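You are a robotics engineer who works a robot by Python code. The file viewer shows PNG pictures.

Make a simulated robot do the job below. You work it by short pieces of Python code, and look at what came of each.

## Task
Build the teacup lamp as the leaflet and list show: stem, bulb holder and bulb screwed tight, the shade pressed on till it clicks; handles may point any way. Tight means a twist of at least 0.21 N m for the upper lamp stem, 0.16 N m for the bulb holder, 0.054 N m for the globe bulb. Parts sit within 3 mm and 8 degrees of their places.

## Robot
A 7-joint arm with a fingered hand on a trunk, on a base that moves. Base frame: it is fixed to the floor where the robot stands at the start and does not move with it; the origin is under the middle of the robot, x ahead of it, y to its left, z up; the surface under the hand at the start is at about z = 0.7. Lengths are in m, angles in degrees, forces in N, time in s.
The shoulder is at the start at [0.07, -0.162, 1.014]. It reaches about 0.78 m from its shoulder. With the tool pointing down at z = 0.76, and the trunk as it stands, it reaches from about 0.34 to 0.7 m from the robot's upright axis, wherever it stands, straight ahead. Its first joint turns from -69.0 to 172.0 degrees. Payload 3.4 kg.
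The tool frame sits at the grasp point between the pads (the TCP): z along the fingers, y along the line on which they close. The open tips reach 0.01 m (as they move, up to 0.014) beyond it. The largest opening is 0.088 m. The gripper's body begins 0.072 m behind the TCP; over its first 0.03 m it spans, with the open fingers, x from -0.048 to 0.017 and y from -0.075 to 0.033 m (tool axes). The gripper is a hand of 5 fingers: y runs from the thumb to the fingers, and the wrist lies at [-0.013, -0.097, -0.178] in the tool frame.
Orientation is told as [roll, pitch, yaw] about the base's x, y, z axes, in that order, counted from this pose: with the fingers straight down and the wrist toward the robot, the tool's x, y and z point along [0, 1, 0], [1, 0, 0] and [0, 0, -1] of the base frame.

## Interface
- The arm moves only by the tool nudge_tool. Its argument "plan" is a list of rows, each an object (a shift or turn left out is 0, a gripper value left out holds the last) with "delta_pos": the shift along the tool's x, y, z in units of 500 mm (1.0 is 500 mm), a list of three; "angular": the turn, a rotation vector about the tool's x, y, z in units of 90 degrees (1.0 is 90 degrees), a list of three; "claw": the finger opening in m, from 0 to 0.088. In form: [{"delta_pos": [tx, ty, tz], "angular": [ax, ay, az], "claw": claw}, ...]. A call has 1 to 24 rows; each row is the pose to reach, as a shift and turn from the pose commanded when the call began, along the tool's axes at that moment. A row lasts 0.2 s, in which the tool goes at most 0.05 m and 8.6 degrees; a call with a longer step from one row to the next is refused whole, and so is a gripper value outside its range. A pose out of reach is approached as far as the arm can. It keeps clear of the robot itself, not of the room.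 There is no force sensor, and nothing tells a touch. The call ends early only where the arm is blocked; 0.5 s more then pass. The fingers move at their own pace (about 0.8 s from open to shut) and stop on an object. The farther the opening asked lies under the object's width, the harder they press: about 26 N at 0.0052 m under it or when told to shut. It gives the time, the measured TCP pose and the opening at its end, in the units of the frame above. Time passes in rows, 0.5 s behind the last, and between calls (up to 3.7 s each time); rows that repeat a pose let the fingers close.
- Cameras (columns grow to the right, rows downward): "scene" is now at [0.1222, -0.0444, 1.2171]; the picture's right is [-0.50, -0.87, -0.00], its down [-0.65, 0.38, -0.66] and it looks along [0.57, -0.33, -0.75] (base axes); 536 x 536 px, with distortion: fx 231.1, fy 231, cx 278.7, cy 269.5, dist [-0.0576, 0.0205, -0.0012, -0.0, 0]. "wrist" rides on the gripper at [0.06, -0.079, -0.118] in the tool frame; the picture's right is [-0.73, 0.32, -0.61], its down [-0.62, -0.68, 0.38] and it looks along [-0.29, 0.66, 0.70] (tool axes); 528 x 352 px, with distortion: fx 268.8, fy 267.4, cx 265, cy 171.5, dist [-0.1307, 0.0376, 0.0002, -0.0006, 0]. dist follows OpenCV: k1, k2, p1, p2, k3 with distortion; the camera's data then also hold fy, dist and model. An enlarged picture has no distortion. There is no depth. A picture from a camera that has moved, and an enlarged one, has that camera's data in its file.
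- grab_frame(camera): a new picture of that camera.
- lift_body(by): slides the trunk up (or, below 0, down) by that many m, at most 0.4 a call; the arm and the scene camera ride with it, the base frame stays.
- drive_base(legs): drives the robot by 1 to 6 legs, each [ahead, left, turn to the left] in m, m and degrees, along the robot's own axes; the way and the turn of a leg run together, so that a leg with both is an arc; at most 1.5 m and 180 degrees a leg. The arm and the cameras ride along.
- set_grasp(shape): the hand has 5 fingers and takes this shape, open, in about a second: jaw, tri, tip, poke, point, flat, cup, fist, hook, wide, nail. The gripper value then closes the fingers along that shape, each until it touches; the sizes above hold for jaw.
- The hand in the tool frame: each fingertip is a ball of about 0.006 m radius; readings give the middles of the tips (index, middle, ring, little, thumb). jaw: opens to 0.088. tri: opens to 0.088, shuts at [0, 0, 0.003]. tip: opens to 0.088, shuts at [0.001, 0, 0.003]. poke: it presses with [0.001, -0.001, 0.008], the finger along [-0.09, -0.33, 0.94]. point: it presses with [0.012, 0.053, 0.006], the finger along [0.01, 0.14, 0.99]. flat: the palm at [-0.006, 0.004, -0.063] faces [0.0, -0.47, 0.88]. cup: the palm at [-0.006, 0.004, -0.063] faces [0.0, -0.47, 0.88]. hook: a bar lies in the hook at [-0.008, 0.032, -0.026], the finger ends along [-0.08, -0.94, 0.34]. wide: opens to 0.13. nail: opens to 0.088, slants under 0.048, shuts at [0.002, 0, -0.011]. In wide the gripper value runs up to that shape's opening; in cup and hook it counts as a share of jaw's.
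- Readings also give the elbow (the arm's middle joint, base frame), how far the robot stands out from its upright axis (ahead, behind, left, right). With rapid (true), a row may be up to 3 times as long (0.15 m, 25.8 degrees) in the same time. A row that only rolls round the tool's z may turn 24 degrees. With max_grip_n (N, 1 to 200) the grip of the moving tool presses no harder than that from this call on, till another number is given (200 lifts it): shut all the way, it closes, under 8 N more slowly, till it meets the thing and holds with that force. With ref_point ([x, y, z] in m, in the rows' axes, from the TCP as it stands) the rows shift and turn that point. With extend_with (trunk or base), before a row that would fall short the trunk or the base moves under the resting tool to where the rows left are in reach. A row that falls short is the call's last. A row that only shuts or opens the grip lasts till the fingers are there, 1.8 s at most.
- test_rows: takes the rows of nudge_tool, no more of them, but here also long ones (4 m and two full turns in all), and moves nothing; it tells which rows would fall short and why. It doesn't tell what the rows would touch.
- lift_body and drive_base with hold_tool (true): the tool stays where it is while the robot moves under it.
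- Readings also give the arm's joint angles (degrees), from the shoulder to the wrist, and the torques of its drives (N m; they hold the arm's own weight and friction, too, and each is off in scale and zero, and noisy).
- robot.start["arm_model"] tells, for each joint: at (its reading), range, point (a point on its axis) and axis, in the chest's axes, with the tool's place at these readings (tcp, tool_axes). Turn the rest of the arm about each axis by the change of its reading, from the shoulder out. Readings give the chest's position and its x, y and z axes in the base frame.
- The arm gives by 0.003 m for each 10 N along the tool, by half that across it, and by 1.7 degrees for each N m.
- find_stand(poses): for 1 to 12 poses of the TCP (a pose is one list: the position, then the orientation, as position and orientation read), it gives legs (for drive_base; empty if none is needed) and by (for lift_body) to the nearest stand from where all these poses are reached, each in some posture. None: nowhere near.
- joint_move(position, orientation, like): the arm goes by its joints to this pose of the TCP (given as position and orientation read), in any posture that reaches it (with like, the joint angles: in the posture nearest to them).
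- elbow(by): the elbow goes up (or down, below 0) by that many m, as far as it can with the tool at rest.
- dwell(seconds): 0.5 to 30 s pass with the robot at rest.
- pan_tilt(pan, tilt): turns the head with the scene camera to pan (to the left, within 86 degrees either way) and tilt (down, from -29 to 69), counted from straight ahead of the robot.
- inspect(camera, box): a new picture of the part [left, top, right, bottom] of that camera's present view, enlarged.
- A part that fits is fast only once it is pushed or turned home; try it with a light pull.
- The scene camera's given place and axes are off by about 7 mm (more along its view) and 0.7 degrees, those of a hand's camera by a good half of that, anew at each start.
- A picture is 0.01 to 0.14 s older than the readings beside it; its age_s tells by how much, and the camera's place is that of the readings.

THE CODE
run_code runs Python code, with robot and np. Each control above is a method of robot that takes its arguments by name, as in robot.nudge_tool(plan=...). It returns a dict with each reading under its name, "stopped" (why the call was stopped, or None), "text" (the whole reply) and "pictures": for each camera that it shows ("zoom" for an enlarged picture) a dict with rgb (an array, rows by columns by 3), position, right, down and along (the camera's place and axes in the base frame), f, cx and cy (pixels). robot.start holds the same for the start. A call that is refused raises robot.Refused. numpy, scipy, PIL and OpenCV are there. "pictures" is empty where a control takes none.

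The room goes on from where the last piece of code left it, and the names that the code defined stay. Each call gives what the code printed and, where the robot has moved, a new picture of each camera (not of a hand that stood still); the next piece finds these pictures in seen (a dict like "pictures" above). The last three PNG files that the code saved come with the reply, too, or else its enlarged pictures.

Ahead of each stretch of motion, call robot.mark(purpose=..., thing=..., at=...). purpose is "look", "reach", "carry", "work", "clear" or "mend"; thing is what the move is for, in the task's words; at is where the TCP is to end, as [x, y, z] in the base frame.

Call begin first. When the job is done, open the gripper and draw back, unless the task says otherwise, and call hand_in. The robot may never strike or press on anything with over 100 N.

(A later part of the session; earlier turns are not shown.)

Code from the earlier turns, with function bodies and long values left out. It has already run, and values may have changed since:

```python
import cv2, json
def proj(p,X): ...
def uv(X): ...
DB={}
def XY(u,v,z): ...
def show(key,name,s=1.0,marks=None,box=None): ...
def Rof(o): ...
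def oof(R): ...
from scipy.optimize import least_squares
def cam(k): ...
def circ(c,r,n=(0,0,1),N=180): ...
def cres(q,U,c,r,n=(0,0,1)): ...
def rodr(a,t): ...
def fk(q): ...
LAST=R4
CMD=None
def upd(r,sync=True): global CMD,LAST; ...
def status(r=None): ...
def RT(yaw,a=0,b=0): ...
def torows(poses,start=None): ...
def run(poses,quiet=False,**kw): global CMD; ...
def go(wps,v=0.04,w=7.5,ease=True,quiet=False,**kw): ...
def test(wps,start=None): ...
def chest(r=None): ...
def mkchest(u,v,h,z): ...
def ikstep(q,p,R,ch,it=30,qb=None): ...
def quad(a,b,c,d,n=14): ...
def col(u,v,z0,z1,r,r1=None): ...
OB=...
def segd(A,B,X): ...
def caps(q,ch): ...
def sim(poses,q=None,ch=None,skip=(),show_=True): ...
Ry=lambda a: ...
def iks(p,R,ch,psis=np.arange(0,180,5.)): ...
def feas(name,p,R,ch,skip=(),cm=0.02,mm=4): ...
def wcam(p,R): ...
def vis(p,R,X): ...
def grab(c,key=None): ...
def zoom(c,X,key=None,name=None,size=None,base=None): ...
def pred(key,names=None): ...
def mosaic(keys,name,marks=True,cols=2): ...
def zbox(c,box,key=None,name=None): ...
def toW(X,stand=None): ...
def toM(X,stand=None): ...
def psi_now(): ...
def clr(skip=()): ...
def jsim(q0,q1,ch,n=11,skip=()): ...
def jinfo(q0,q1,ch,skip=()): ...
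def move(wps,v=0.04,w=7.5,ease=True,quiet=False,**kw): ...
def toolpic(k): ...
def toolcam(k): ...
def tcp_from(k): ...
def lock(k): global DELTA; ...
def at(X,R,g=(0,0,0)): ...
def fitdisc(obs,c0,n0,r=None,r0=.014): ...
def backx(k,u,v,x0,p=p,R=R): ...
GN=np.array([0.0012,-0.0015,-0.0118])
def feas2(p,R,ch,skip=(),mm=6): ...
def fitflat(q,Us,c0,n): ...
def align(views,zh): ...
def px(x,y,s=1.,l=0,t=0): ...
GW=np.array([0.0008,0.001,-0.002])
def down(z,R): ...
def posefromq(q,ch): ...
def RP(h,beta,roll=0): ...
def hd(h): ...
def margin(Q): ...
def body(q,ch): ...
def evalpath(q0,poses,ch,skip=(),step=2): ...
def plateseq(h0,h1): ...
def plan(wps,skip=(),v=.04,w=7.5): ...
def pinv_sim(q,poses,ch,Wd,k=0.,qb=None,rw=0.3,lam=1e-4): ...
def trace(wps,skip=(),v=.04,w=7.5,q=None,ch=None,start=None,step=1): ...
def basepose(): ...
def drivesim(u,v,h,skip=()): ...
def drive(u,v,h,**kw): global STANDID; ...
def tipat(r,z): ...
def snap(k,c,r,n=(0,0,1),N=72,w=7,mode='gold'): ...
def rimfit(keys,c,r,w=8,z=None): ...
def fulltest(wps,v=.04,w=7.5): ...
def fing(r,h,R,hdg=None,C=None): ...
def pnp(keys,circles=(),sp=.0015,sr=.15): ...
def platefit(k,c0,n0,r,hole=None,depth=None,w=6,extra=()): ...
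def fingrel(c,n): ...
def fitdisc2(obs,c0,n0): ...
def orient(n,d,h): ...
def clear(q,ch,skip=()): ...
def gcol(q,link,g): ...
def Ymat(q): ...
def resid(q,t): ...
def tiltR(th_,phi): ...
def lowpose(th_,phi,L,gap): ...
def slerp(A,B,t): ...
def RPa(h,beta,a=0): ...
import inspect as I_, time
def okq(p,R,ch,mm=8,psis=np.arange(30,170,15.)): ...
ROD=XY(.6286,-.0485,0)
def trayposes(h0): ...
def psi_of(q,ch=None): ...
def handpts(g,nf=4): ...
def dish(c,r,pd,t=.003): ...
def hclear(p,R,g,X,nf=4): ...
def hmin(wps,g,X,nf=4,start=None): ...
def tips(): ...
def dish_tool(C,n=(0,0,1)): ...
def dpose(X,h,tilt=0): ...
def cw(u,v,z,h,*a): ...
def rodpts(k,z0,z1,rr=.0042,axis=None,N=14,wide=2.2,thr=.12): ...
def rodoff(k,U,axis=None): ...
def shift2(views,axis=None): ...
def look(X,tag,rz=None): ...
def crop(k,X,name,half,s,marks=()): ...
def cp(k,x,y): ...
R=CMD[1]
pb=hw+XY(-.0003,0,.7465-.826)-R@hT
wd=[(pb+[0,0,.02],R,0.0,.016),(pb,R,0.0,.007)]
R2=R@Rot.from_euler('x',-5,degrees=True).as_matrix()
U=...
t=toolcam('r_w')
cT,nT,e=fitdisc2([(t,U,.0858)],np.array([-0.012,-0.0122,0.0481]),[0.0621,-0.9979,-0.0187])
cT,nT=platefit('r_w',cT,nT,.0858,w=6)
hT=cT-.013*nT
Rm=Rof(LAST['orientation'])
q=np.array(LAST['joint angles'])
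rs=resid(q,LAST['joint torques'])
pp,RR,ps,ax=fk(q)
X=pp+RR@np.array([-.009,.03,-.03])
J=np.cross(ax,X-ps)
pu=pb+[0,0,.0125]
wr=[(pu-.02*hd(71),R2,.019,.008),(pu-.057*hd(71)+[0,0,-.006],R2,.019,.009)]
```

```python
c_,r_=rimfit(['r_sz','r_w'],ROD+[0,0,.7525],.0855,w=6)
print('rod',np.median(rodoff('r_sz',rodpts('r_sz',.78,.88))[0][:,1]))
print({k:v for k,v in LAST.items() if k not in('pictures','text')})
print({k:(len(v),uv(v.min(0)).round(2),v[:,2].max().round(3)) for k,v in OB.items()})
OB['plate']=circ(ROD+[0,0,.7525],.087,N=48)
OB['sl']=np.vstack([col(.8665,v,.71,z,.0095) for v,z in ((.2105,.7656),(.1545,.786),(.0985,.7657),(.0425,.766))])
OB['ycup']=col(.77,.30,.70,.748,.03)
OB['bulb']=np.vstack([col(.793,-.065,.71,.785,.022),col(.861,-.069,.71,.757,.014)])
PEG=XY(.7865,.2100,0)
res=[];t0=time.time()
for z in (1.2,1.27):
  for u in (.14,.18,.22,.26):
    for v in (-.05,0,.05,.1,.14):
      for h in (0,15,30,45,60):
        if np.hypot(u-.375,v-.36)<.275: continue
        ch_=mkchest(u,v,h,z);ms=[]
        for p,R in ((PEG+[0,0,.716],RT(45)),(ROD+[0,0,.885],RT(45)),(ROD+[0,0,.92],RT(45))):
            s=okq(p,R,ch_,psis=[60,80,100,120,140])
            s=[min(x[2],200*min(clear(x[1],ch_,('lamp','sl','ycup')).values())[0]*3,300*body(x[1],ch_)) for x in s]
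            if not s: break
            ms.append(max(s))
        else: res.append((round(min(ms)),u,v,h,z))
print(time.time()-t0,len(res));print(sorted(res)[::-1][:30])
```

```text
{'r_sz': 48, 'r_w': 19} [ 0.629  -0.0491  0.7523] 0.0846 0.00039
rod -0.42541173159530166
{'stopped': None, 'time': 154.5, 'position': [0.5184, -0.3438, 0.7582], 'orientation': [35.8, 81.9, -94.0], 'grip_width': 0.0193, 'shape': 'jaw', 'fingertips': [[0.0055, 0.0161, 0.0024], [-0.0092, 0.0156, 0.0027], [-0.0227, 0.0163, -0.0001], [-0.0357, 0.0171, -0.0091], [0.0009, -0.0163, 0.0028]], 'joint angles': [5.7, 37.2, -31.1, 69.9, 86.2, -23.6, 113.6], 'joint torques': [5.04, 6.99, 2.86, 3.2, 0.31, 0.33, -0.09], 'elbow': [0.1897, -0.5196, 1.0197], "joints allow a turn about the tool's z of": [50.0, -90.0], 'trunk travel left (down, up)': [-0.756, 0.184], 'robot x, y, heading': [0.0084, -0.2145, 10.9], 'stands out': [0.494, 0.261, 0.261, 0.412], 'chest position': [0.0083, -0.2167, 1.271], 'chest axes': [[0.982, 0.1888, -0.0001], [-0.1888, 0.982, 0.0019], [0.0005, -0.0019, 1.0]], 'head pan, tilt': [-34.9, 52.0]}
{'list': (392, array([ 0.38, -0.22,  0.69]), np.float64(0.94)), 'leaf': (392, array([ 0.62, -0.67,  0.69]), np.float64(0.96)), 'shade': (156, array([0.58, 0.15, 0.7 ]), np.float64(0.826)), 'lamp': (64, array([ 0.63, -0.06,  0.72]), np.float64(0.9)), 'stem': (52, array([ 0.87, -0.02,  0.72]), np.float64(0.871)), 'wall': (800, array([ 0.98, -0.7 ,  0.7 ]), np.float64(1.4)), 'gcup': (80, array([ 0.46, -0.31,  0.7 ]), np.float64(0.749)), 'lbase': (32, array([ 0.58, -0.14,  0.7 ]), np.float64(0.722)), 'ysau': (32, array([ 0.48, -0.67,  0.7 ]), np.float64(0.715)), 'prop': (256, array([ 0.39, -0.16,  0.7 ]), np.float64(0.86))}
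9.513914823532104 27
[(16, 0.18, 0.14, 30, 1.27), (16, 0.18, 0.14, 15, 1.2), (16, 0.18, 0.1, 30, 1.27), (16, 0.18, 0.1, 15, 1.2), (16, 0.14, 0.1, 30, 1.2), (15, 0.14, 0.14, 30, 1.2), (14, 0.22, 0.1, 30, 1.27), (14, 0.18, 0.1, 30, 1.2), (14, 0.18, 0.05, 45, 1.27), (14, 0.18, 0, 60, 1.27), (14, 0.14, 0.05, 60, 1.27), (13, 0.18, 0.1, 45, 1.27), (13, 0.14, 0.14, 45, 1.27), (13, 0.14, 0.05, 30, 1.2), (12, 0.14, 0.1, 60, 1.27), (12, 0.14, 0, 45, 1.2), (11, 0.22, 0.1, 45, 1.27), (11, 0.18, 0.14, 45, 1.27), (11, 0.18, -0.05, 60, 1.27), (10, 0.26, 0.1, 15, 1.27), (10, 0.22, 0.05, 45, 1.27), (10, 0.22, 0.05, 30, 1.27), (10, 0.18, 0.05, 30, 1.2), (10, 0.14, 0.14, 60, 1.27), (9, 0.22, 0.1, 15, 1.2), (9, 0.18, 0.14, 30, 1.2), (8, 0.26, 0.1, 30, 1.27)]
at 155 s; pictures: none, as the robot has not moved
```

```python
ch=chest();chN=mkchest(.18,.10,30.2,1.27)
for ps_,q,m in okq(PEG+[0,0,.716],RT(45),chN,psis=[60,80,100,120,140]): print('pick',ps_,q.round(),round(m),min(clear(q,chN,('sl','ycup')).values()),round(body(q,chN),3))
for ps_,q,m in okq(ROD+[0,0,.90],RT(45),chN,psis=[60,80,100,120,140]): print('rod',ps_,q.round(),round(m),min(clear(q,chN,('lamp',)).values()),round(body(q,chN),3))
wl=[(CMD[0]+XY(-.008,-.004,.05),CMD[1]),(XY(.59,-.17,.93),RP(62,25))]
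Q=trace(wl,step=2);q1=Q[-1]
pt=XY(.6765,-.095,.90)
for ps_,q,m in okq(pt,RT(45),ch,psis=[80,100,120,140]): print('tgt',ps_,q.round(),round(m),jinfo(q1,q,ch))
```

```text
pick 60 [ 41.  17. -51.  23.  76. -21. -33.] 21 (np.float64(0.026), 'cam') 0.176
pick 60 [  41.   17.  -51.   23. -104.   21.  147.] 21 (np.float64(0.026), 'cam') 0.176
pick 80 [ 45.  19. -71.  23.  94. -17. -32.] 21 (np.float64(0.026), 'cam') 0.183
pick 80 [ 45.  19. -71.  23. -86.  17. 148.] 21 (np.float64(0.026), 'cam') 0.183
pick 100 [ 48.  19. -92.  23. 118. -13. -37.] 21 (np.float64(0.026), 'cam') 0.189
pick 100 [ 48.  19. -92.  23. -62.  13. 143.] 21 (np.float64(0.026), 'cam') 0.189
pick 120 [  52.   18. -113.   23.  153.  -10.  -53.] 11 (np.float64(0.026), 'cam') 0.193
pick 120 [  52.   18. -113.   23.  -27.   10.  127.] 21 (np.float64(0.026), 'cam') 0.193
pick 140 [  55.   16. -134.   23.   18.    9.  102.] 13 (np.float64(0.026), 'cam') 0.194
rod 60 [-33.  37.  30. 120.  58. -64. -20.] 17 (np.float64(0.069), 'cam') 0.172
rod 60 [ -33.   37.   30.  120. -122.   64.  160.] 12 (np.float64(0.069), 'cam') 0.172
rod 80 [-43.  51.  26. 120.  59. -48.  -8.] 23 (np.float64(0.069), 'cam') 0.212
rod 100 [-56.  66.  24. 120.  55. -32.   7.] 10 (np.float64(0.069), 'cam') 0.212
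[ 0.6   -0.151  0.767] [  5.  39. -32.  73.  84. -24. 118.] [(0.011, 'plate', 'tips'), (0.037, 'lbase', 'tips')]
[ 0.593 -0.156  0.826] [  0.  46. -28.  93.  60. -31. 150.] [(0.052, 'list', 'wrist'), (0.057, 'plate', 'tips')]
[ 0.591 -0.165  0.895] [  2.  52. -22. 110.  51. -55. 174.] [(0.041, 'list', 'palm2'), (0.102, 'leaf', 'tips')]
[ 0.59 -0.17  0.93] [  6.  55. -21. 116.  52. -67. 181.] [(0.04, 'list', 'palm2'), (0.115, 'lamp', 'tips')]
tgt 80 [ 51.  47. -68.  85.  49. -46.  28.] 35 (np.float64(0.044), np.float64(0.898), np.float64(0.152), (0.022, 'lamp', 'tips'))
tgt 80 [  51.   47.  -68.   85. -131.   46. -152.] 20 (np.float64(0.184), np.float64(0.9), np.float64(0.521), (0.015, 'lamp', 'tips'))
tgt 100 [ 69.  49. -97.  85.  52. -35.  42.] 46 (np.float64(0.076), np.float64(0.894), np.float64(0.201), (0.001, 'lamp', 'tips'))
tgt 100 [  69.   49.  -97.   85. -128.   35. -138.] 34 (np.float64(0.178), np.float64(0.9), np.float64(0.506), (0.01, 'lamp', 'tips'))
tgt 120 [  86.   44. -125.   85.   49.  -23.   61.] 22 (np.float64(0.121), np.float64(0.884), np.float64(0.281), (-0.002, 'lamp', 'tips'))
tgt 120 [  86.   44. -125.   85. -131.   23. -119.] 22 (np.float64(0.189), np.float64(0.9), np.float64(0.511), (0.003, 'lamp', 'tips'))
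at 155 s; pictures: none, as the robot has not moved
```

```python
wl=[(CMD[0]+XY(-.003,-.009,.04),CMD[1]),(XY(.608,-.175,.875),RP(66,10))]
Q=trace(wl,step=2);q1=Q[-1];print(fulltest(wl))
US,VS=.20,.10
for pt in (XY(.65,-.12,.925),XY(.64,-.13,.93),XY(.63,-.13,.94)):
  for ps_,q,m in okq(pt,RT(45),ch,psis=[70,85,100]):
    if q[4]>0: print('tgt',uv(pt),ps_,q.round(),round(m),jinfo(q1,q,ch))
```

```text
[ 0.6   -0.156  0.787] [  4.  42. -32.  79.  79. -24. 127.] [(0.023, 'plate', 'tips'), (0.051, 'leaf', 'tips')]
[ 0.604 -0.169  0.846] [  1.  50. -27.  94.  66. -31. 149.] [(0.063, 'list', 'wrist'), (0.065, 'leaf', 'tips')]
[ 0.608 -0.175  0.875] [ -0.  54. -24. 100.  64. -36. 158.] [(0.065, 'list', 'wrist'), (0.074, 'leaf', 'tips')]
every row is in reach
tgt [ 0.65  -0.12   0.925] 70 [ 38.  50. -49.  97.  45. -56.  24.] 25 (np.float64(0.037), np.float64(0.875), np.float64(0.115), (0.043, 'lamp', 'tips'))
tgt [ 0.65  -0.12   0.925] 85 [ 53.  56. -71.  97.  48. -48.  35.] 33 (np.float64(0.05), np.float64(0.875), np.float64(0.135), (0.033, 'lamp', 'tips'))
tgt [ 0.65  -0.12   0.925] 100 [ 71.  57. -98.  97.  48. -39.  47.] 42 (np.float64(0.074), np.float64(0.875), np.float64(0.178), (0.018, 'lamp', 'tips'))
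tgt [ 0.64 -0.13  0.93] 70 [ 35.  52. -46. 101.  45. -58.  25.] 23 (np.float64(0.036), np.float64(0.875), np.float64(0.109), (0.052, 'lamp', 'tips'))
tgt [ 0.64 -0.13  0.93] 85 [ 51.  58. -69. 101.  47. -49.  36.] 32 (np.float64(0.048), np.float64(0.875), np.float64(0.129), (0.042, 'lamp', 'tips'))
tgt [ 0.64 -0.13  0.93] 100 [ 71.  59. -97. 101.  46. -40.  48.] 41 (np.float64(0.072), np.float64(0.875), np.float64(0.172), (0.027, 'lamp', 'tips'))
tgt [ 0.63 -0.13  0.94] 70 [ 34.  53. -45. 105.  44. -60.  27.] 21 (np.float64(0.037), np.float64(0.875), np.float64(0.113), (0.054, 'lamp', 'tips'))
tgt [ 0.63 -0.13  0.94] 85 [ 51.  59. -69. 105.  46. -51.  38.] 30 (np.float64(0.048), np.float64(0.875), np.float64(0.132), (0.045, 'lamp', 'tips'))
tgt [ 0.63 -0.13  0.94] 100 [ 73.  60. -98. 105.  45. -42.  50.] 39 (np.float64(0.071), np.float64(0.875), np.float64(0.177), (0.031, 'lamp', 'tips'))
at 155 s; pictures: scene, wrist
```

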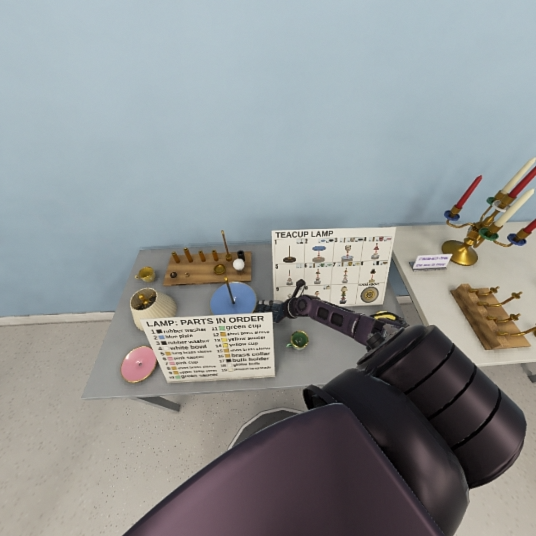

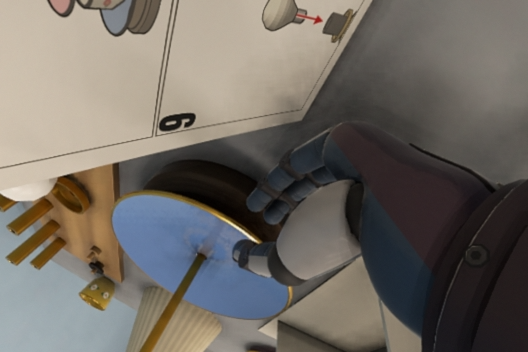

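```python
def jmove(p,R,q):
    r=robot.joint_move(position=[float(x) for x in p],orientation=[float(x) for x in oof(R)],like=[float(x) for x in q]);upd(r)
    global CMD
    if not r['stopped']: CMD=(np.array(p,float),R.copy())
    status();return r
robot.mark(purpose='reach',thing='rubber washer',at=[float(x) for x in PEG+[0,0,.716]])
move(wl,quiet=True)
pt=XY(.645,-.125,.928)
q=[s for s in okq(pt,RT(45),ch,psis=[80]) if s[1][4]>0][0][1]
jmove(pt,RT(45),q)
c,l=drivesim(US,VS,30.2)
assert c>.025 and l>.02
drive(US,VS,30.2)
upd(robot.set_grasp(shape='nail'),False)
grab('scene','w_s');grab('wrist','w_w');show('w_s','a.png',2)
```

```text
t 160.2 stop None pos [ 0.5668 -0.3308  0.9277] uv [ 0.6443 -0.1249  0.9277] ori [-0.1, -0.1, 25.6] grip 0.0197 jaw
  q [45.5, 55.0, -61.2, 99.8, 46.0, -52.0, 31.9] tq [8.83, 5.59, 4.64, 1.93, -0.18, 0.39, 0.03] elbow uv [ 0.4713 -0.4338  1.1408] base [0.0085, -0.2145, 10.9] chest z 1.2701
  meas-cmd mm [-0.6  0.4 -0.3] deg [-0.05 -0.13 -0.1 ]
drive clearance (0.033, 'lamp', 'tips') legs 0.052
t 162.8 stop None pos [ 0.7914 -0.0795  0.9277] uv [0.7732 0.1865 0.9277] ori [-0.1, 0.0, 26.2] grip 0.0195 jaw
  q [45.5, 54.9, -61.2, 99.8, 46.0, -52.1, 31.9] tq [9.39, 5.51, 4.51, 1.88, -0.09, 0.53, -0.05] elbow uv [ 0.5992 -0.1262  1.1404] base [0.2312, 0.0332, 11.4] chest z 1.2701
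  meas-cmd mm [0. 0. 0.] deg [0. 0. 0.]
  base uv [0.2076 0.1083 0.    ] 30.700000000000003
at 164 s; pictures: scene, wrist, a.png
```

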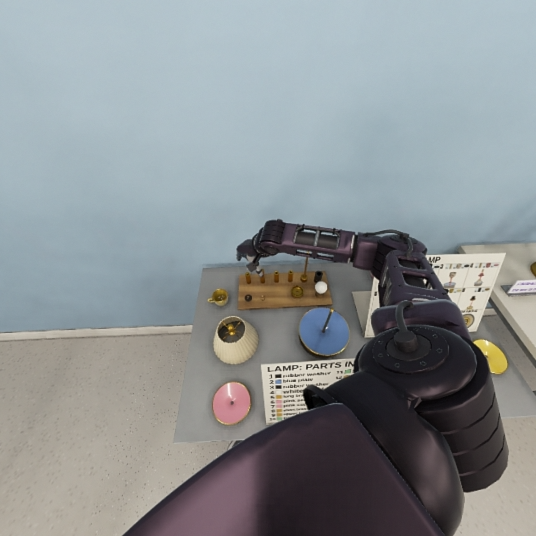

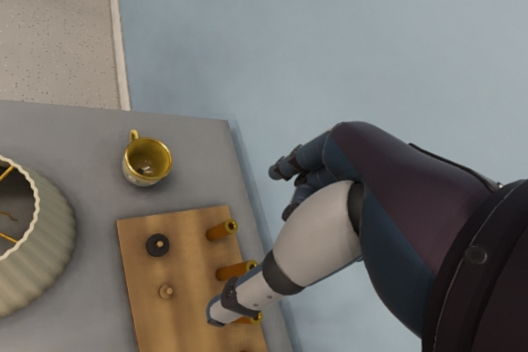

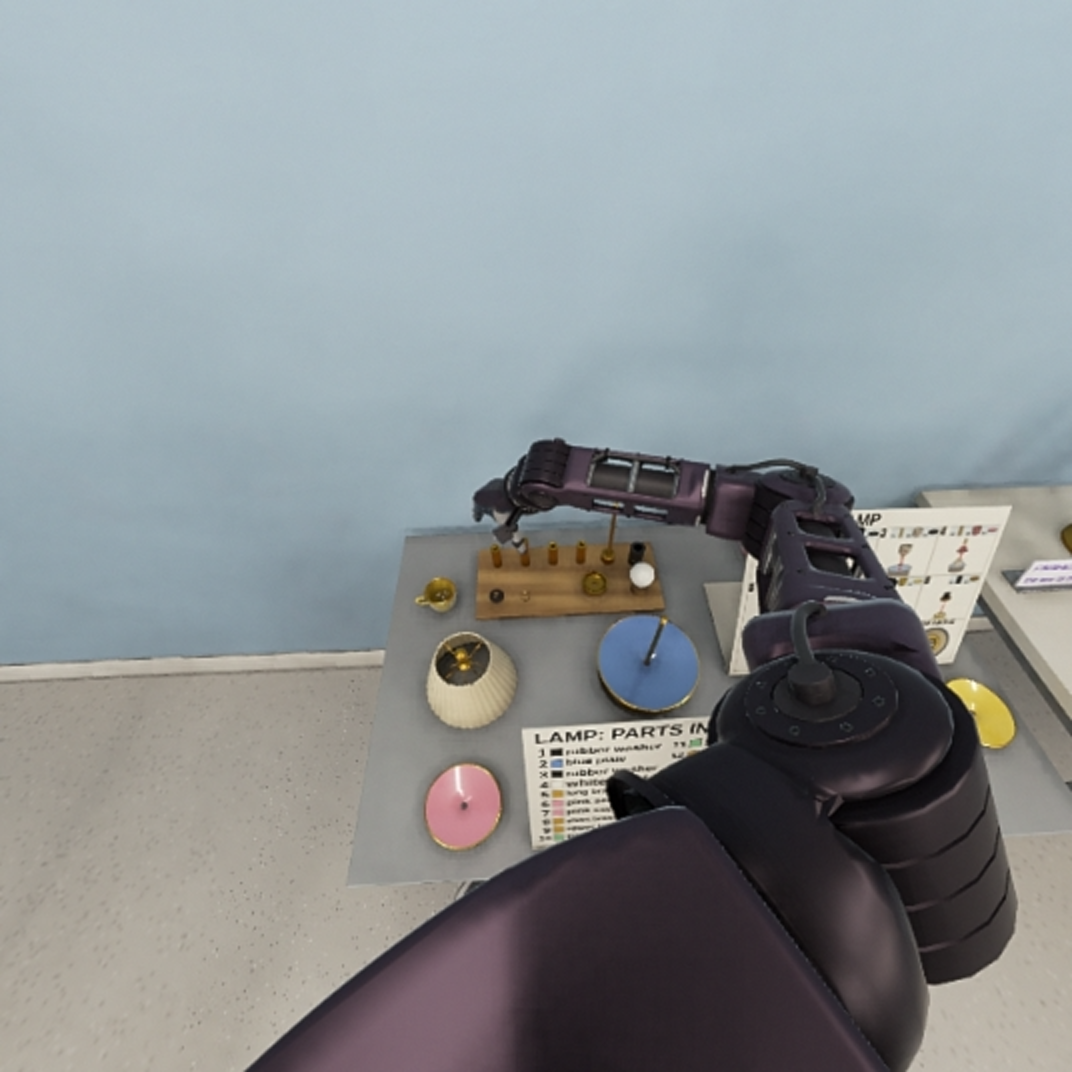

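```python
zoom('wrist',XY(.77,.30,.73),'yc_w',base=DB['w_w'],size=100);zoom('scene',XY(.77,.30,.73),'yc_s',base=DB['w_s'],size=60)
zoom('scene',XY(.627,.25,.77),'sh_s',base=DB['w_s'],size=90);zoom('scene',XY(.4335,.254,.71),'ps_s',base=DB['w_s'],size=90)
zoom('scene',XY(.83,.0,.75),'rk_s',base=DB['w_s'],size=90)
YC,r_=rimfit(['yc_w','yc_s'],XY(.77,.30,.747),.0273,w=14,z=.747)
wa=[(PEG+[0,0,.78],RT(45),.04),(PEG+[0,0,.738],RT(45),.04,.02)]
trace(wa,step=2);print(fulltest(wa))
move(wa)
look(PEG+[0,0,.721],'w')
show('w_wz','a.png',1.5,marks=np.vstack([proj(cam('w_wz'),circ(PEG+[0,0,.7212],.01427,N=24)),proj(cam('w_wz'),PEG+[0,0,.7297])]))
show('w_sz','b.png',1.5,marks=np.vstack([proj(cam('w_sz'),circ(PEG+[0,0,.7212],.01427,N=12))]))
show('yc_w','c.png',1.5,marks=proj(cam('yc_w'),circ(YC,r_,N=24)))
print(np.array(LAST['fingertips']))
```

```text
{'yc_w': 34, 'yc_s': 45} [0.7833 0.313  0.747 ] 0.0255 0.00047
[0.777 0.193 0.889] [ 43.  51. -62.  93.  43. -47.  31.] [(0.123, 'sl', 'tips'), (0.129, 'shade', 'tips')]
[0.784 0.205 0.813] [ 40.  42. -65.  77.  40. -37.  28.] [(0.061, 'sl', 'tips'), (0.071, 'ycup', 'tips')]
[0.786 0.21  0.758] [ 39.  35. -67.  61.  43. -27.  22.] [(0.039, 'ycup', 'tips'), (0.044, 'sl', 'tips')]
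[0.786 0.21  0.738] [ 39.  32. -69.  54.  46. -23.  19.] [(0.038, 'ycup', 'tips'), (0.041, 'sl', 'palm2')]
every row is in reach
t 165.9 stop None pos [ 0.8116 -0.0613  0.7385] uv [0.7862 0.2104 0.7385] ori [0.2, 0.1, 25.8] grip 0.0409 nail
  q [38.2, 31.9, -66.8, 54.6, 46.0, -23.9, 17.1] tq [9.73, 4.28, 3.12, 1.99, -0.07, 0.47, 0.04] elbow uv [ 0.5751 -0.0249  1.0593] base [0.2312, 0.0333, 11.4] chest z 1.2705
  meas-cmd mm [-0.1  0.5  0.5] deg [0.14 0.18 0.1 ]
[[ 0.0005  0.0263 -0.0117]
 [-0.0065 -0.0028 -0.0381]
 [-0.0213 -0.0061 -0.0462]
 [-0.0314 -0.0073 -0.0514]
 [ 0.0008 -0.0267 -0.0109]]
at 166 s; pictures: scene, wrist, a.png, b.png, c.png
```

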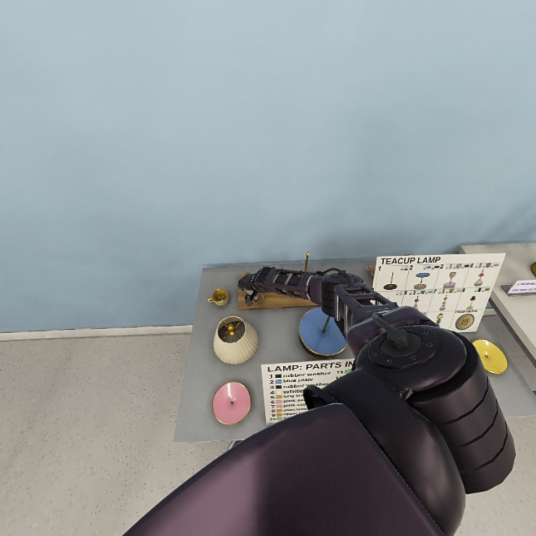

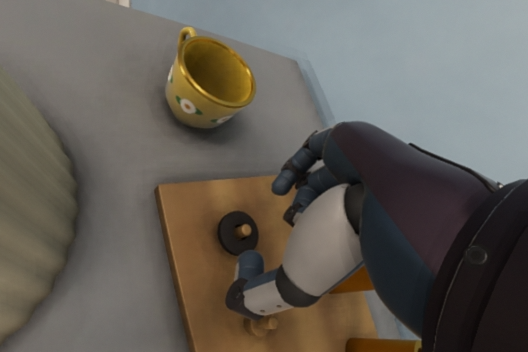

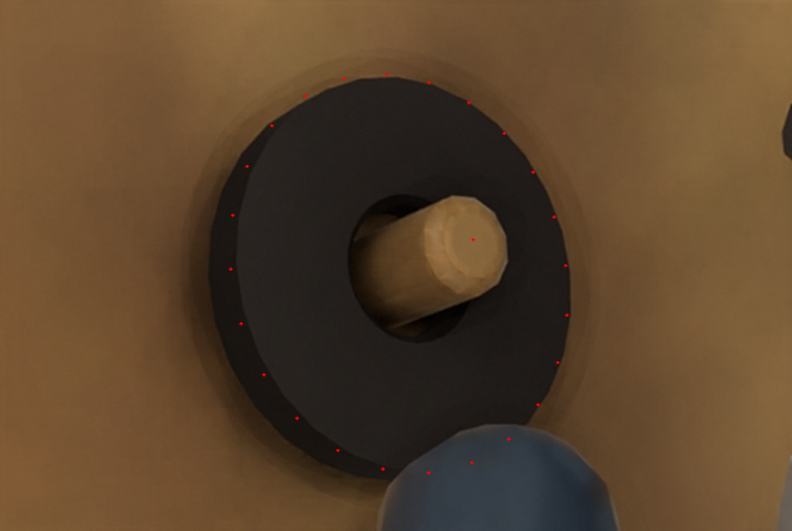

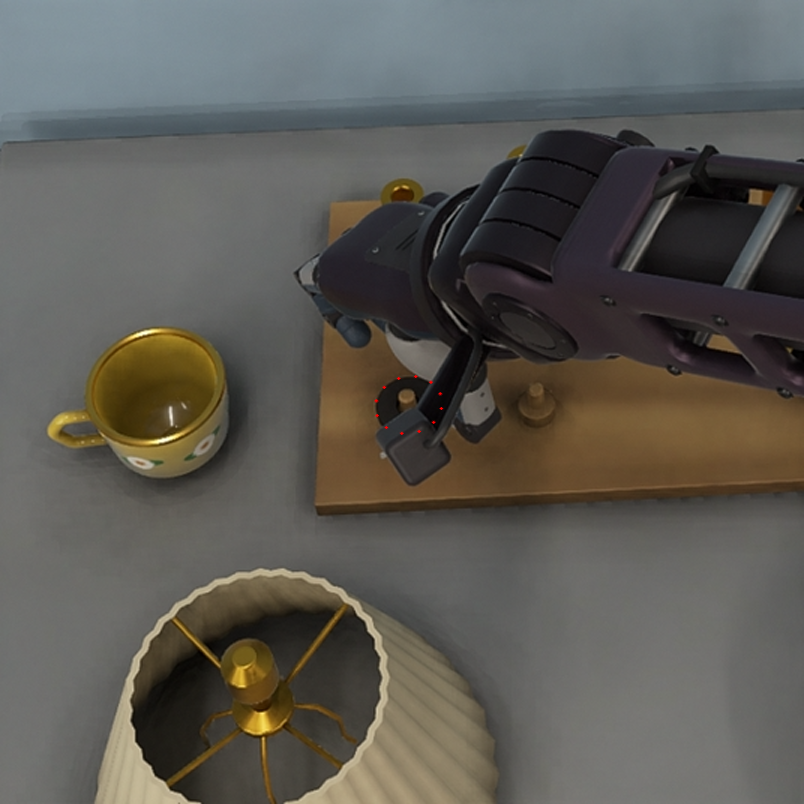

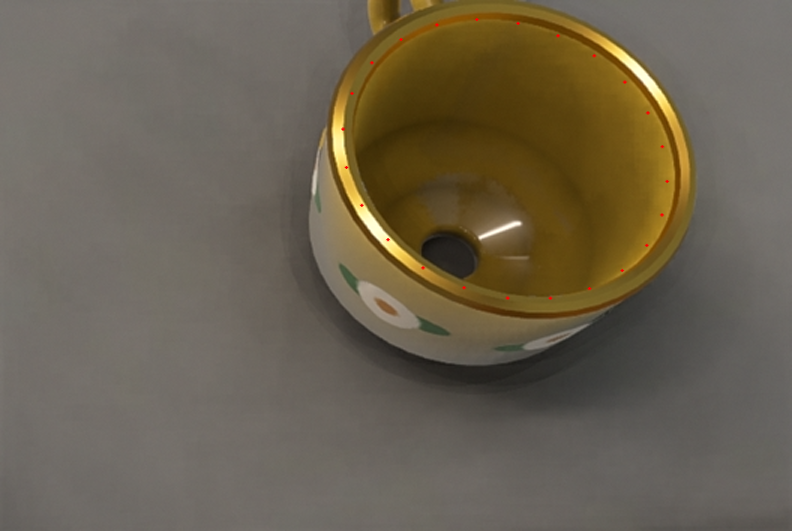

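```python
import linecache
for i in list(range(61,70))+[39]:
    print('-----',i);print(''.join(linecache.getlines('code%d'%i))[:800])
mosaic(['w12','w13','w22','w23'],'a.png',marks=False);mosaic(['w24','w25','w26','s26'],'b.png',marks=False)
```

```text
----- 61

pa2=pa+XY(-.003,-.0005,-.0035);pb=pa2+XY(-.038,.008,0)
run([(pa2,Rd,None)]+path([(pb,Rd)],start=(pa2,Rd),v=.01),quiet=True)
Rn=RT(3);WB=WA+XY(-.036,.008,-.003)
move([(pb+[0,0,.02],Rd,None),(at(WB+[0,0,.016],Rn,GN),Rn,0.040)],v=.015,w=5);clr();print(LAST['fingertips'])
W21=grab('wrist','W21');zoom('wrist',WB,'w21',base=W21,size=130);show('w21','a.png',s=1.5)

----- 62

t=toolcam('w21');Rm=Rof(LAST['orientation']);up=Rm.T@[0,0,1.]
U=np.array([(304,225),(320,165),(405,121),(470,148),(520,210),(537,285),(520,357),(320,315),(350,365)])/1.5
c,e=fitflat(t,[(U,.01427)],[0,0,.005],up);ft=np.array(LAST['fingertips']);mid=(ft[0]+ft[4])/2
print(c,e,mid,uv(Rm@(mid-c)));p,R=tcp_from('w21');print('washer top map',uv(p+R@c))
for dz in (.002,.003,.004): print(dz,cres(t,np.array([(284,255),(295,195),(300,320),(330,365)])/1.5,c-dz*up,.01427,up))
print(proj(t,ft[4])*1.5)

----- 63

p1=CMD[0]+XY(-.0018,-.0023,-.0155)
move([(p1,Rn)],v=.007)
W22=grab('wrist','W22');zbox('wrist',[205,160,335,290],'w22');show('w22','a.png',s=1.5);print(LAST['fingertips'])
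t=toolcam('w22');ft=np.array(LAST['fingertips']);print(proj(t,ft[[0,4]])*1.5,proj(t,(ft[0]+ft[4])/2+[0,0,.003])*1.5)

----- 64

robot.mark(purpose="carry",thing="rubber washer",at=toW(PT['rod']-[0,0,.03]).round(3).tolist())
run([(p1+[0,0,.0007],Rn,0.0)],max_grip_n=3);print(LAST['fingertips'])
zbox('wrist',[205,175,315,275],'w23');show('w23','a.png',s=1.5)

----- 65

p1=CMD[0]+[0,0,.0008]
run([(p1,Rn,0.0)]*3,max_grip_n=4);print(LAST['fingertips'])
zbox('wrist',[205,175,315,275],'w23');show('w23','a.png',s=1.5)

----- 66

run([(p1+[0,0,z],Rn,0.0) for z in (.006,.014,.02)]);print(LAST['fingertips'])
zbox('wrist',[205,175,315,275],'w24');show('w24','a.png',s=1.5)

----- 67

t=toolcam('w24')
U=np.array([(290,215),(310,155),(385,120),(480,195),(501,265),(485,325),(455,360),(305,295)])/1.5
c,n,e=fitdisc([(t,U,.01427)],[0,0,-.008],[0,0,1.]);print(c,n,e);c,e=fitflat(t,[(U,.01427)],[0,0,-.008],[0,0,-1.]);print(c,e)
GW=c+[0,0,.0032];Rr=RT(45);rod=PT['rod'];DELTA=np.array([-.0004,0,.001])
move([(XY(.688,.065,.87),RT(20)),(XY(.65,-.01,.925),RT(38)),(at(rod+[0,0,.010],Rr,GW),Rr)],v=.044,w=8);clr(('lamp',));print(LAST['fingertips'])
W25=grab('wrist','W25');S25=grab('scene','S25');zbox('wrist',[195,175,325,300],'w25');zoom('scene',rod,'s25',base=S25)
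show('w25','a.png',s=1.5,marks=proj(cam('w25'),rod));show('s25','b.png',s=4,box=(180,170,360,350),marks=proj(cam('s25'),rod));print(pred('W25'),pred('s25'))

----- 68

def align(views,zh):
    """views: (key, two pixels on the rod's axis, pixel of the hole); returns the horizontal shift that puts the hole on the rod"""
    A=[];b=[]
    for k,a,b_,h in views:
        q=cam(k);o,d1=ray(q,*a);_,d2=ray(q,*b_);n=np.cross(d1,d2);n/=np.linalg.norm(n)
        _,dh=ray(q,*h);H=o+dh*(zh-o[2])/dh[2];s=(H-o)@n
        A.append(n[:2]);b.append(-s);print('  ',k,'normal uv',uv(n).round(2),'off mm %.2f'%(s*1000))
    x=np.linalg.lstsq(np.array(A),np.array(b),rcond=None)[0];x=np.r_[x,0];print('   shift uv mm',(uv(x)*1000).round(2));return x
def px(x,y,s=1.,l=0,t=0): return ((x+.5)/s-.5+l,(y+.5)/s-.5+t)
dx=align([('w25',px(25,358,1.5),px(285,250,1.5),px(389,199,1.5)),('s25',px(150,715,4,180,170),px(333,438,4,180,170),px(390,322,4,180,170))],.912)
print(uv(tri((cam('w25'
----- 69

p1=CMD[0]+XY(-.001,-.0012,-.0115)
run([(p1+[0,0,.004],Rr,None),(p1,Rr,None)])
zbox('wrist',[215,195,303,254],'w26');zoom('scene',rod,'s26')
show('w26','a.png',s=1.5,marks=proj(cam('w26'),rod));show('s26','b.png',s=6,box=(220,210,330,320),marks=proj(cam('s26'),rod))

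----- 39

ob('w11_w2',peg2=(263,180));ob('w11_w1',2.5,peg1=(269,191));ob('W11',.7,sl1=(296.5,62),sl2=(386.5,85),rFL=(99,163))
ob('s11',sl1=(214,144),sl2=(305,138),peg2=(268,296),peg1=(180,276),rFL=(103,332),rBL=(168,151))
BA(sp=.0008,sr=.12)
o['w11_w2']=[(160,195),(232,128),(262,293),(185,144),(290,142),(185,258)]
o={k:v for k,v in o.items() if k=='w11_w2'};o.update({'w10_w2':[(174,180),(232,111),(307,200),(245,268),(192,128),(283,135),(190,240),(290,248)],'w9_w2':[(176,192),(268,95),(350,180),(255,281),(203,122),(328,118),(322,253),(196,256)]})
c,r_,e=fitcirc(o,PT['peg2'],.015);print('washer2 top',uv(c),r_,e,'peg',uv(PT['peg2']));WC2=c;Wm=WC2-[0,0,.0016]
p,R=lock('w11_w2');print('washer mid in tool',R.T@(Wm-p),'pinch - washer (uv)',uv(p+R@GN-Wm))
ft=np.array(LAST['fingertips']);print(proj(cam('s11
at 166 s; pictures: a.png, b.png
```

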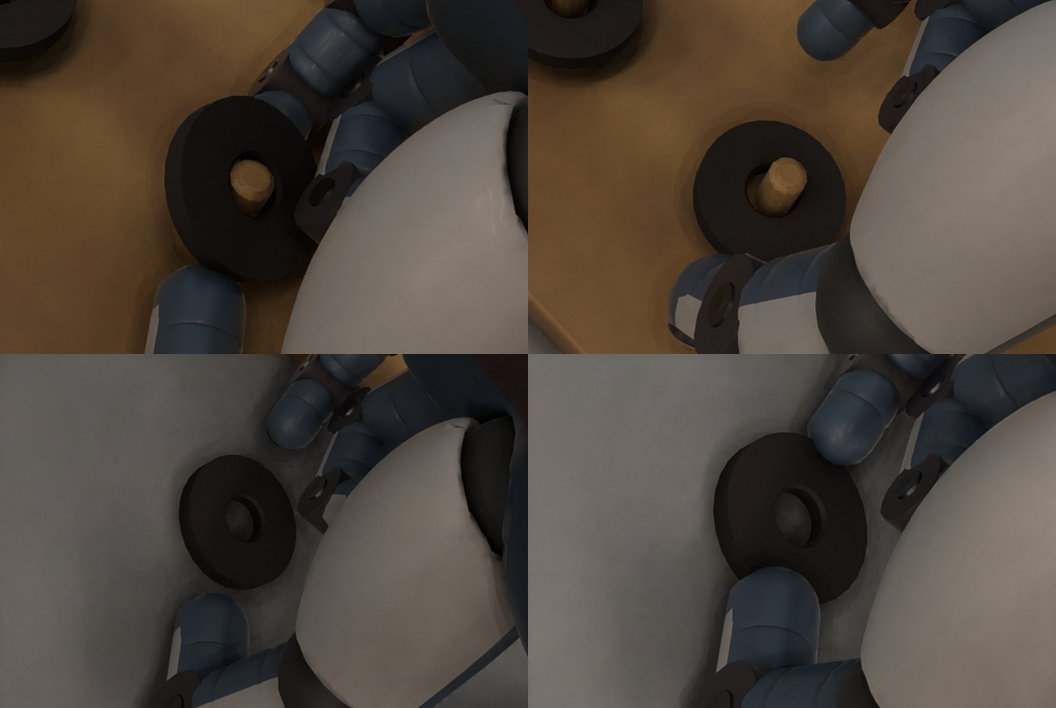

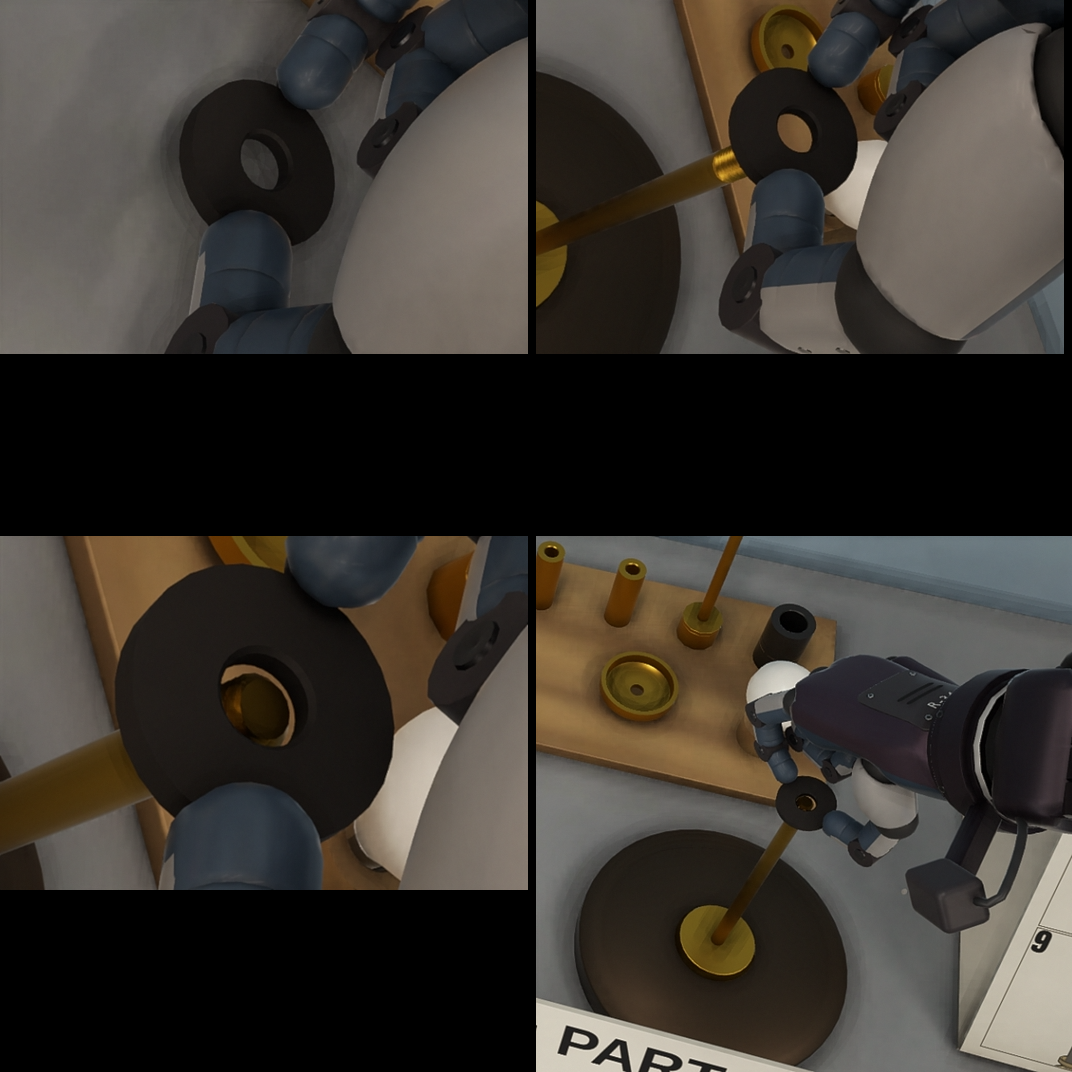

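```python
def darkedge(t,c,r,n,N=60,w=10,sgn=1):
    """edge pixels of a dark disc against a lighter ground"""
    im=cv2.GaussianBlur(t['rgb'].astype(np.float32),(0,0),.8);G=im[...,0]
    U=proj(t,circ(c,r,n,N));u0=proj(t,c);out=[];s=np.arange(-w,w+.01,.25)
    for u in U:
        nn=(u-u0)/np.linalg.norm(u-u0);P_=(u+s[:,None]*nn).astype(np.float32)
        if P_.min()<1 or P_[:,0].max()>im.shape[1]-2 or P_[:,1].max()>im.shape[0]-2: continue
        g=cv2.remap(G,P_[:,0][None],P_[:,1][None],cv2.INTER_LINEAR)[0]
        if g[-1]-g[0]<25 or g[0]>60: continue
        out.append(u+nn*s[np.argmax(g>(g[0]+g[-1])/2)])
    return np.array(out)
def washfit(k,c0,up,w=12):
    """top centre of the washer in the tool frame, from its outline"""
    t=toolcam(k);c=np.array(c0,float);up=np.array(up,float)
    for it in range(3):
        U=np.vstack([darkedge(t,c,.01427,up,w=w),darkedge(t,c-.0032*up,.01427,up,w=w)])
        f=lambda c: np.minimum(cres(t,U,c,.01427,up),cres(t,U,c-.0032*up,.01427,up))
        s=least_squares(f,c,x_scale=.001,loss='soft_l1',f_scale=.0001);c=s.x
    print(k,c.round(4),len(U),np.median(np.abs(s.fun)).round(5));return c,U
print(GW,GN)
for k in ('w22','w23','w24'): washfit(k,[.0008,.001,-.0052],[0,0,-1.])
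Rm=Rof(LAST['orientation']);c,U=washfit('w_wz',Rm.T@(PEG+[0,0,.7212]-LAST['position']),Rm.T@[0,0,1.])
print(uv(LAST['position']+Rm@c));show('w_wz','a.png',1.5,marks=U)
```

```text
[ 0.0008  0.001  -0.002 ] [ 0.0012 -0.0015 -0.0118]
w22 [ 0.0018 -0.0017 -0.0086] 78 6e-05
w23 [ 0.0021 -0.0016 -0.0081] 70 8e-05
w24 [ 0.0021 -0.0011 -0.0064] 75 0.00019
w_wz [ 0.0006 -0.0015  0.0165] 70 7e-05
[0.7847 0.2098 0.722 ]
at 166 s; pictures: a.png
```

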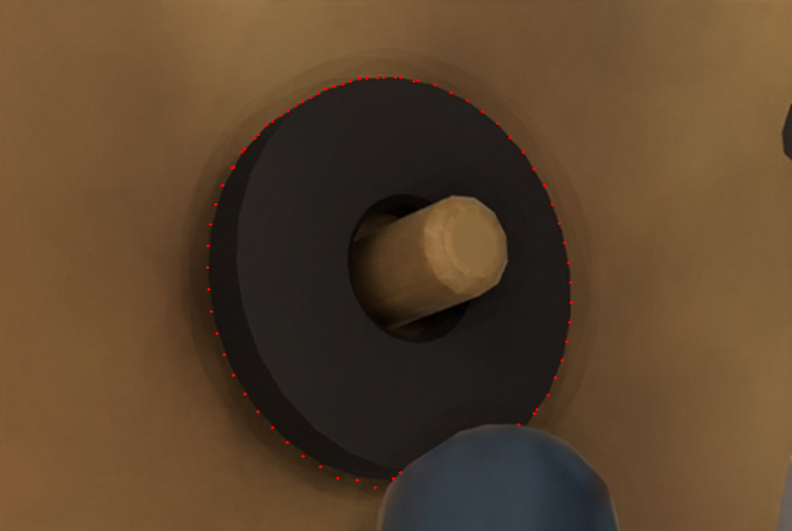

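```python
p1=CMD[0]+Rm@np.array([-.0004,-.0005,.0235])
move([(p1,CMD[1],None,.008)])
zbox('wrist',[205,160,335,290],'w2');Rm=Rof(LAST['orientation'])
c,U=washfit('w2',[.001,-.001,-.007],Rm.T@[0,0,1.],w=14);show('w2','a.png',1.5,marks=U);print(np.array(LAST['fingertips'])[[0,4]])
```

```text
t 167.2 stop None pos [ 0.8108 -0.0614  0.7165] uv [0.7855 0.21   0.7165] ori [0.2, 0.2, 25.8] grip 0.0409 nail
  q [38.9, 28.0, -69.4, 45.4, 53.3, -18.7, 10.0] tq [10.51, 3.17, 2.43, 1.44, -0.07, 0.46, 0.0] elbow uv [ 0.5738 -0.006   1.0525] base [0.2312, 0.0333, 11.4] chest z 1.2705
  meas-cmd mm [-0.6  0.9  2. ] deg [0.09 0.27 0.1 ]
w2 [ 0.0004 -0.0021 -0.0063] 88 0.00016
[[ 0.0005  0.0263 -0.0117]
 [ 0.0008 -0.0267 -0.0109]]
at 167 s; pictures: scene, wrist, a.png
```

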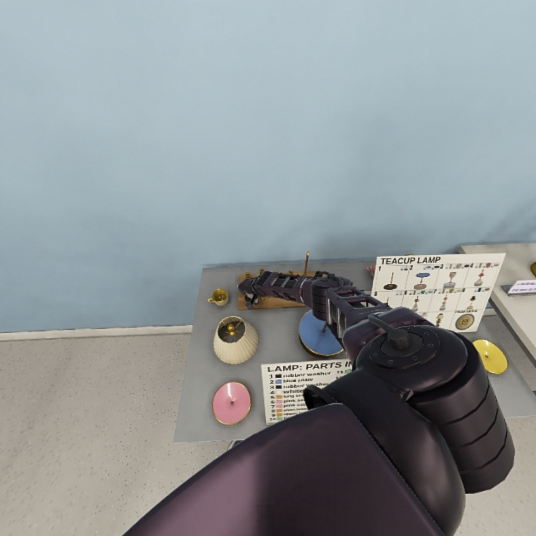

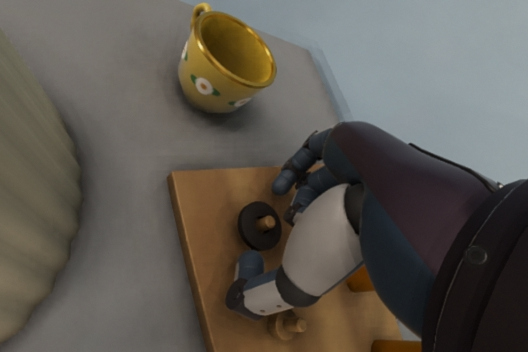

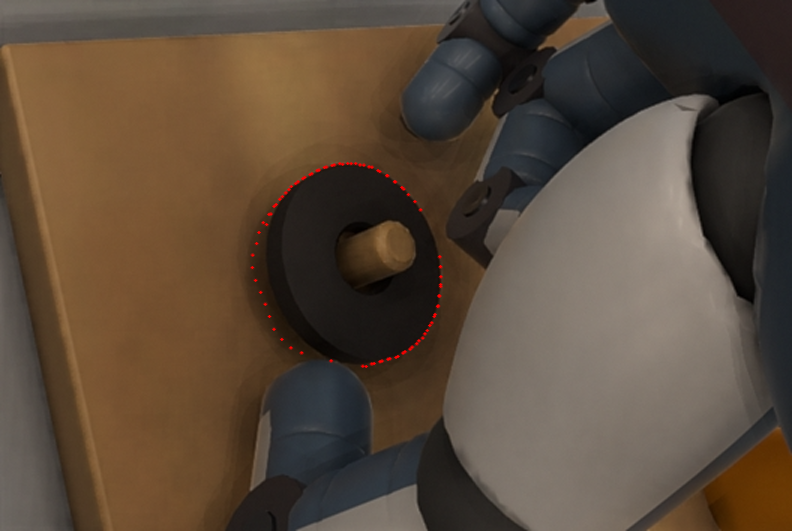

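```python
def darkedge(t,c,r,n,N=60,w=10):
    im=cv2.GaussianBlur(t['rgb'].astype(np.float32),(0,0),.8);G=im[...,0]
    U=proj(t,circ(c,r,n,N));u0=proj(t,c);out=[];s=np.arange(-w,w+.01,.25)
    for u in U:
        nn=(u-u0)/np.linalg.norm(u-u0);P_=(u+s[:,None]*nn).astype(np.float32)
        if P_.min()<1 or P_[:,0].max()>im.shape[1]-2 or P_[:,1].max()>im.shape[0]-2: continue
        g=cv2.remap(G,P_[:,0][None],P_[:,1][None],cv2.INTER_LINEAR)[0]
        if g[-1]-g[0]<25 or g[0]>60: continue
        d=g[4:]-g[:-4];out.append(u+nn*s[2+np.argmax(d)])
    return np.array(out)
for k in ('w22','w23','w24'): washfit(k,[.0008,.001,-.0052],[0,0,-1.])
c,U=washfit('w2',[.001,-.001,-.005],Rm.T@[0,0,1.],w=14);show('w2','a.png',1.5,marks=U)
```

```text
w22 [ 0.0012 -0.0009 -0.0074] 76 8e-05
w23 [ 0.0016 -0.001  -0.0073] 69 9e-05
w24 [ 0.0018 -0.0007 -0.0058] 75 0.00017
w2 [-0.0004 -0.001  -0.0049] 86 0.0001
at 167 s; pictures: a.png
```

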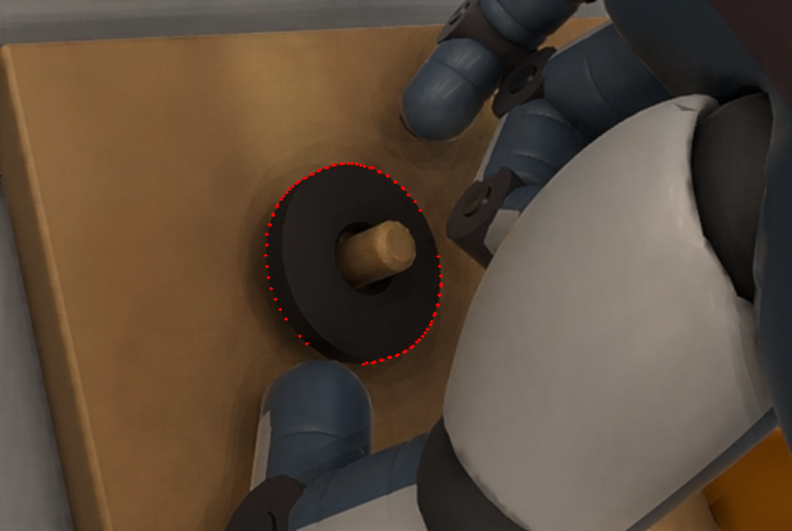

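```python
p1=CMD[0]+Rm@np.array([-.0017,-.0003,.0020])
run([(p1,CMD[1],None)])
zbox('wrist',[205,160,335,290],'w2');Rm=Rof(LAST['orientation'])
c,U=washfit('w2',[.001,-.001,-.007],Rm.T@[0,0,1.],w=14)
if abs(c[2]+.0068)<.0009 and abs(c[0]-.0013)<.0012:
    run([(p1,CMD[1],0.0)],max_grip_n=3);print(np.array(LAST['fingertips'])[[0,4]])
    zbox('wrist',[205,175,315,275],'w2');c,U=washfit('w2',c,Rm.T@[0,0,1.],w=14)
show('w2','a.png',1.5,marks=U)
```

```text
t 167.7 stop None pos [ 0.8136 -0.0638  0.7141] uv [0.789  0.2087 0.7141] ori [0.2, 0.1, 25.7] grip 0.0409 nail
  q [39.4, 27.4, -70.3, 43.3, 56.6, -17.6, 7.2] tq [10.6, 2.97, 2.18, 1.2, 0.05, 0.5, -0.03] elbow uv [ 0.5709 -0.0034  1.0539] base [0.2312, 0.0333, 11.4] chest z 1.2704
  meas-cmd mm [1.8 0.1 1.6] deg [ 0.14  0.18 -0.  ]
w2 [ 0.0022 -0.0016 -0.0072] 82 9e-05
t 169.1 stop None pos [ 0.8132 -0.0639  0.7145] uv [0.7886 0.2085 0.7145] ori [0.2, 0.0, 25.8] grip 0.0229 nail
  q [39.3, 27.4, -70.2, 43.5, 56.4, -17.7, 7.4] tq [9.73, 3.58, 2.39, 1.59, -0.05, 0.39, 0.01] elbow uv [ 0.5721 -0.0031  1.0555] base [0.2312, 0.0333, 11.4] chest z 1.2705
  meas-cmd mm [1.4 0.  2. ] deg [0.18 0.09 0.1 ]
[[ 0.0019  0.0156 -0.0117]
 [ 0.001  -0.0191 -0.0111]]
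w2 [ 0.0023 -0.0012 -0.0067] 66 7e-05
at 169 s; pictures: scene, wrist, a.png
```

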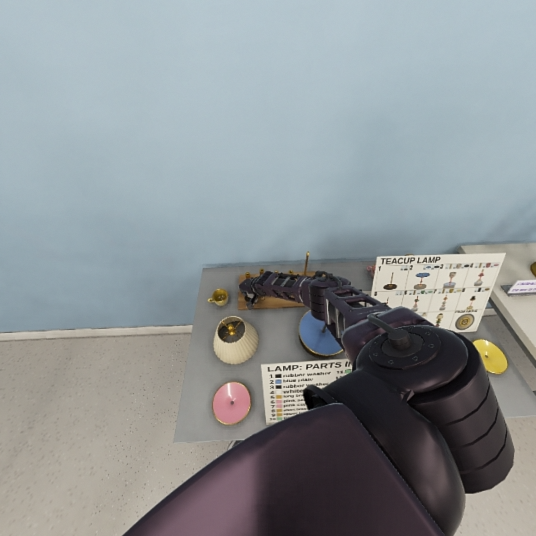

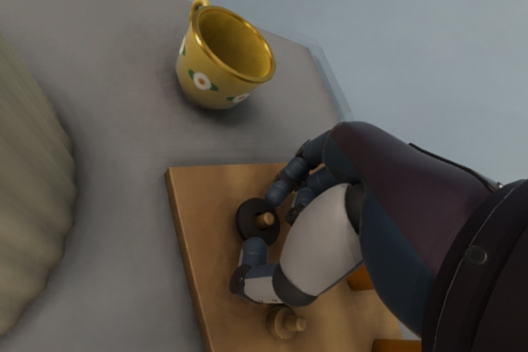

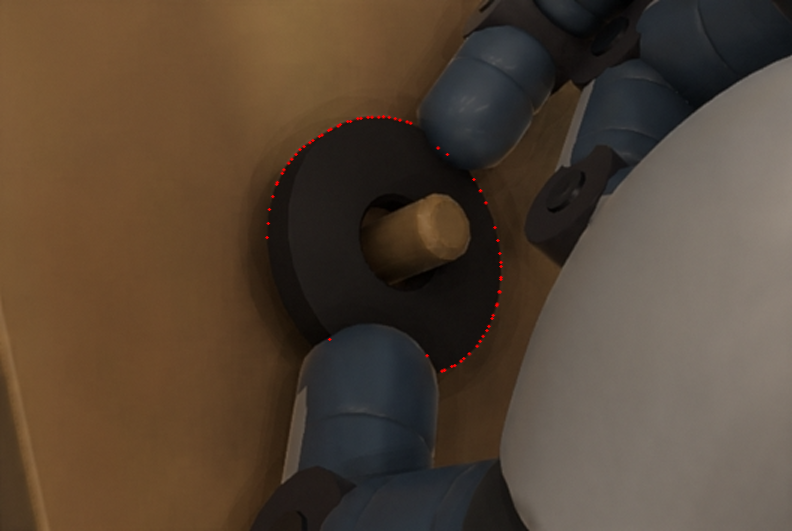

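```python
robot.mark(purpose='carry',thing='rubber washer',at=[float(x) for x in ROD+[0,0,.885]])
run([(p1,CMD[1],0.0)]*2,max_grip_n=4,quiet=True);print(np.array(LAST['fingertips'])[[0,4]],LAST['grip_width'])
run([(p1+[0,0,z],CMD[1],0.0) for z in (.005,.011,.018)]);print(np.array(LAST['fingertips'])[[0,4]])
zbox('wrist',[205,175,315,275],'w2');c,U=washfit('w2',c,Rm.T@[0,0,1.],w=14);show('w2','a.png',1.5,marks=U)
```

```text
[[ 0.0017  0.0161 -0.0096]
 [ 0.0023 -0.0187 -0.0102]] 0.0225
t 170.7 stop None pos [ 0.8124 -0.0636  0.7297] uv [0.7878 0.2085 0.7297] ori [0.1, 0.0, 25.8] grip 0.0215 nail
  q [38.5, 30.6, -67.6, 51.1, 48.8, -21.9, 14.2] tq [9.86, 4.46, 3.08, 2.06, -0.05, 0.37, 0.03] elbow uv [ 0.5762 -0.0201  1.0573] base [0.2312, 0.0333, 11.4] chest z 1.2709
  meas-cmd mm [ 0.6  0.3 -0.8] deg [0.09 0.04 0.1 ]
[[ 0.0017  0.0161 -0.0096]
 [ 0.0023 -0.0187 -0.0102]]
w2 [ 0.0025  0.0005 -0.0031] 85 0.0001
at 171 s; pictures: scene, wrist, a.png
```

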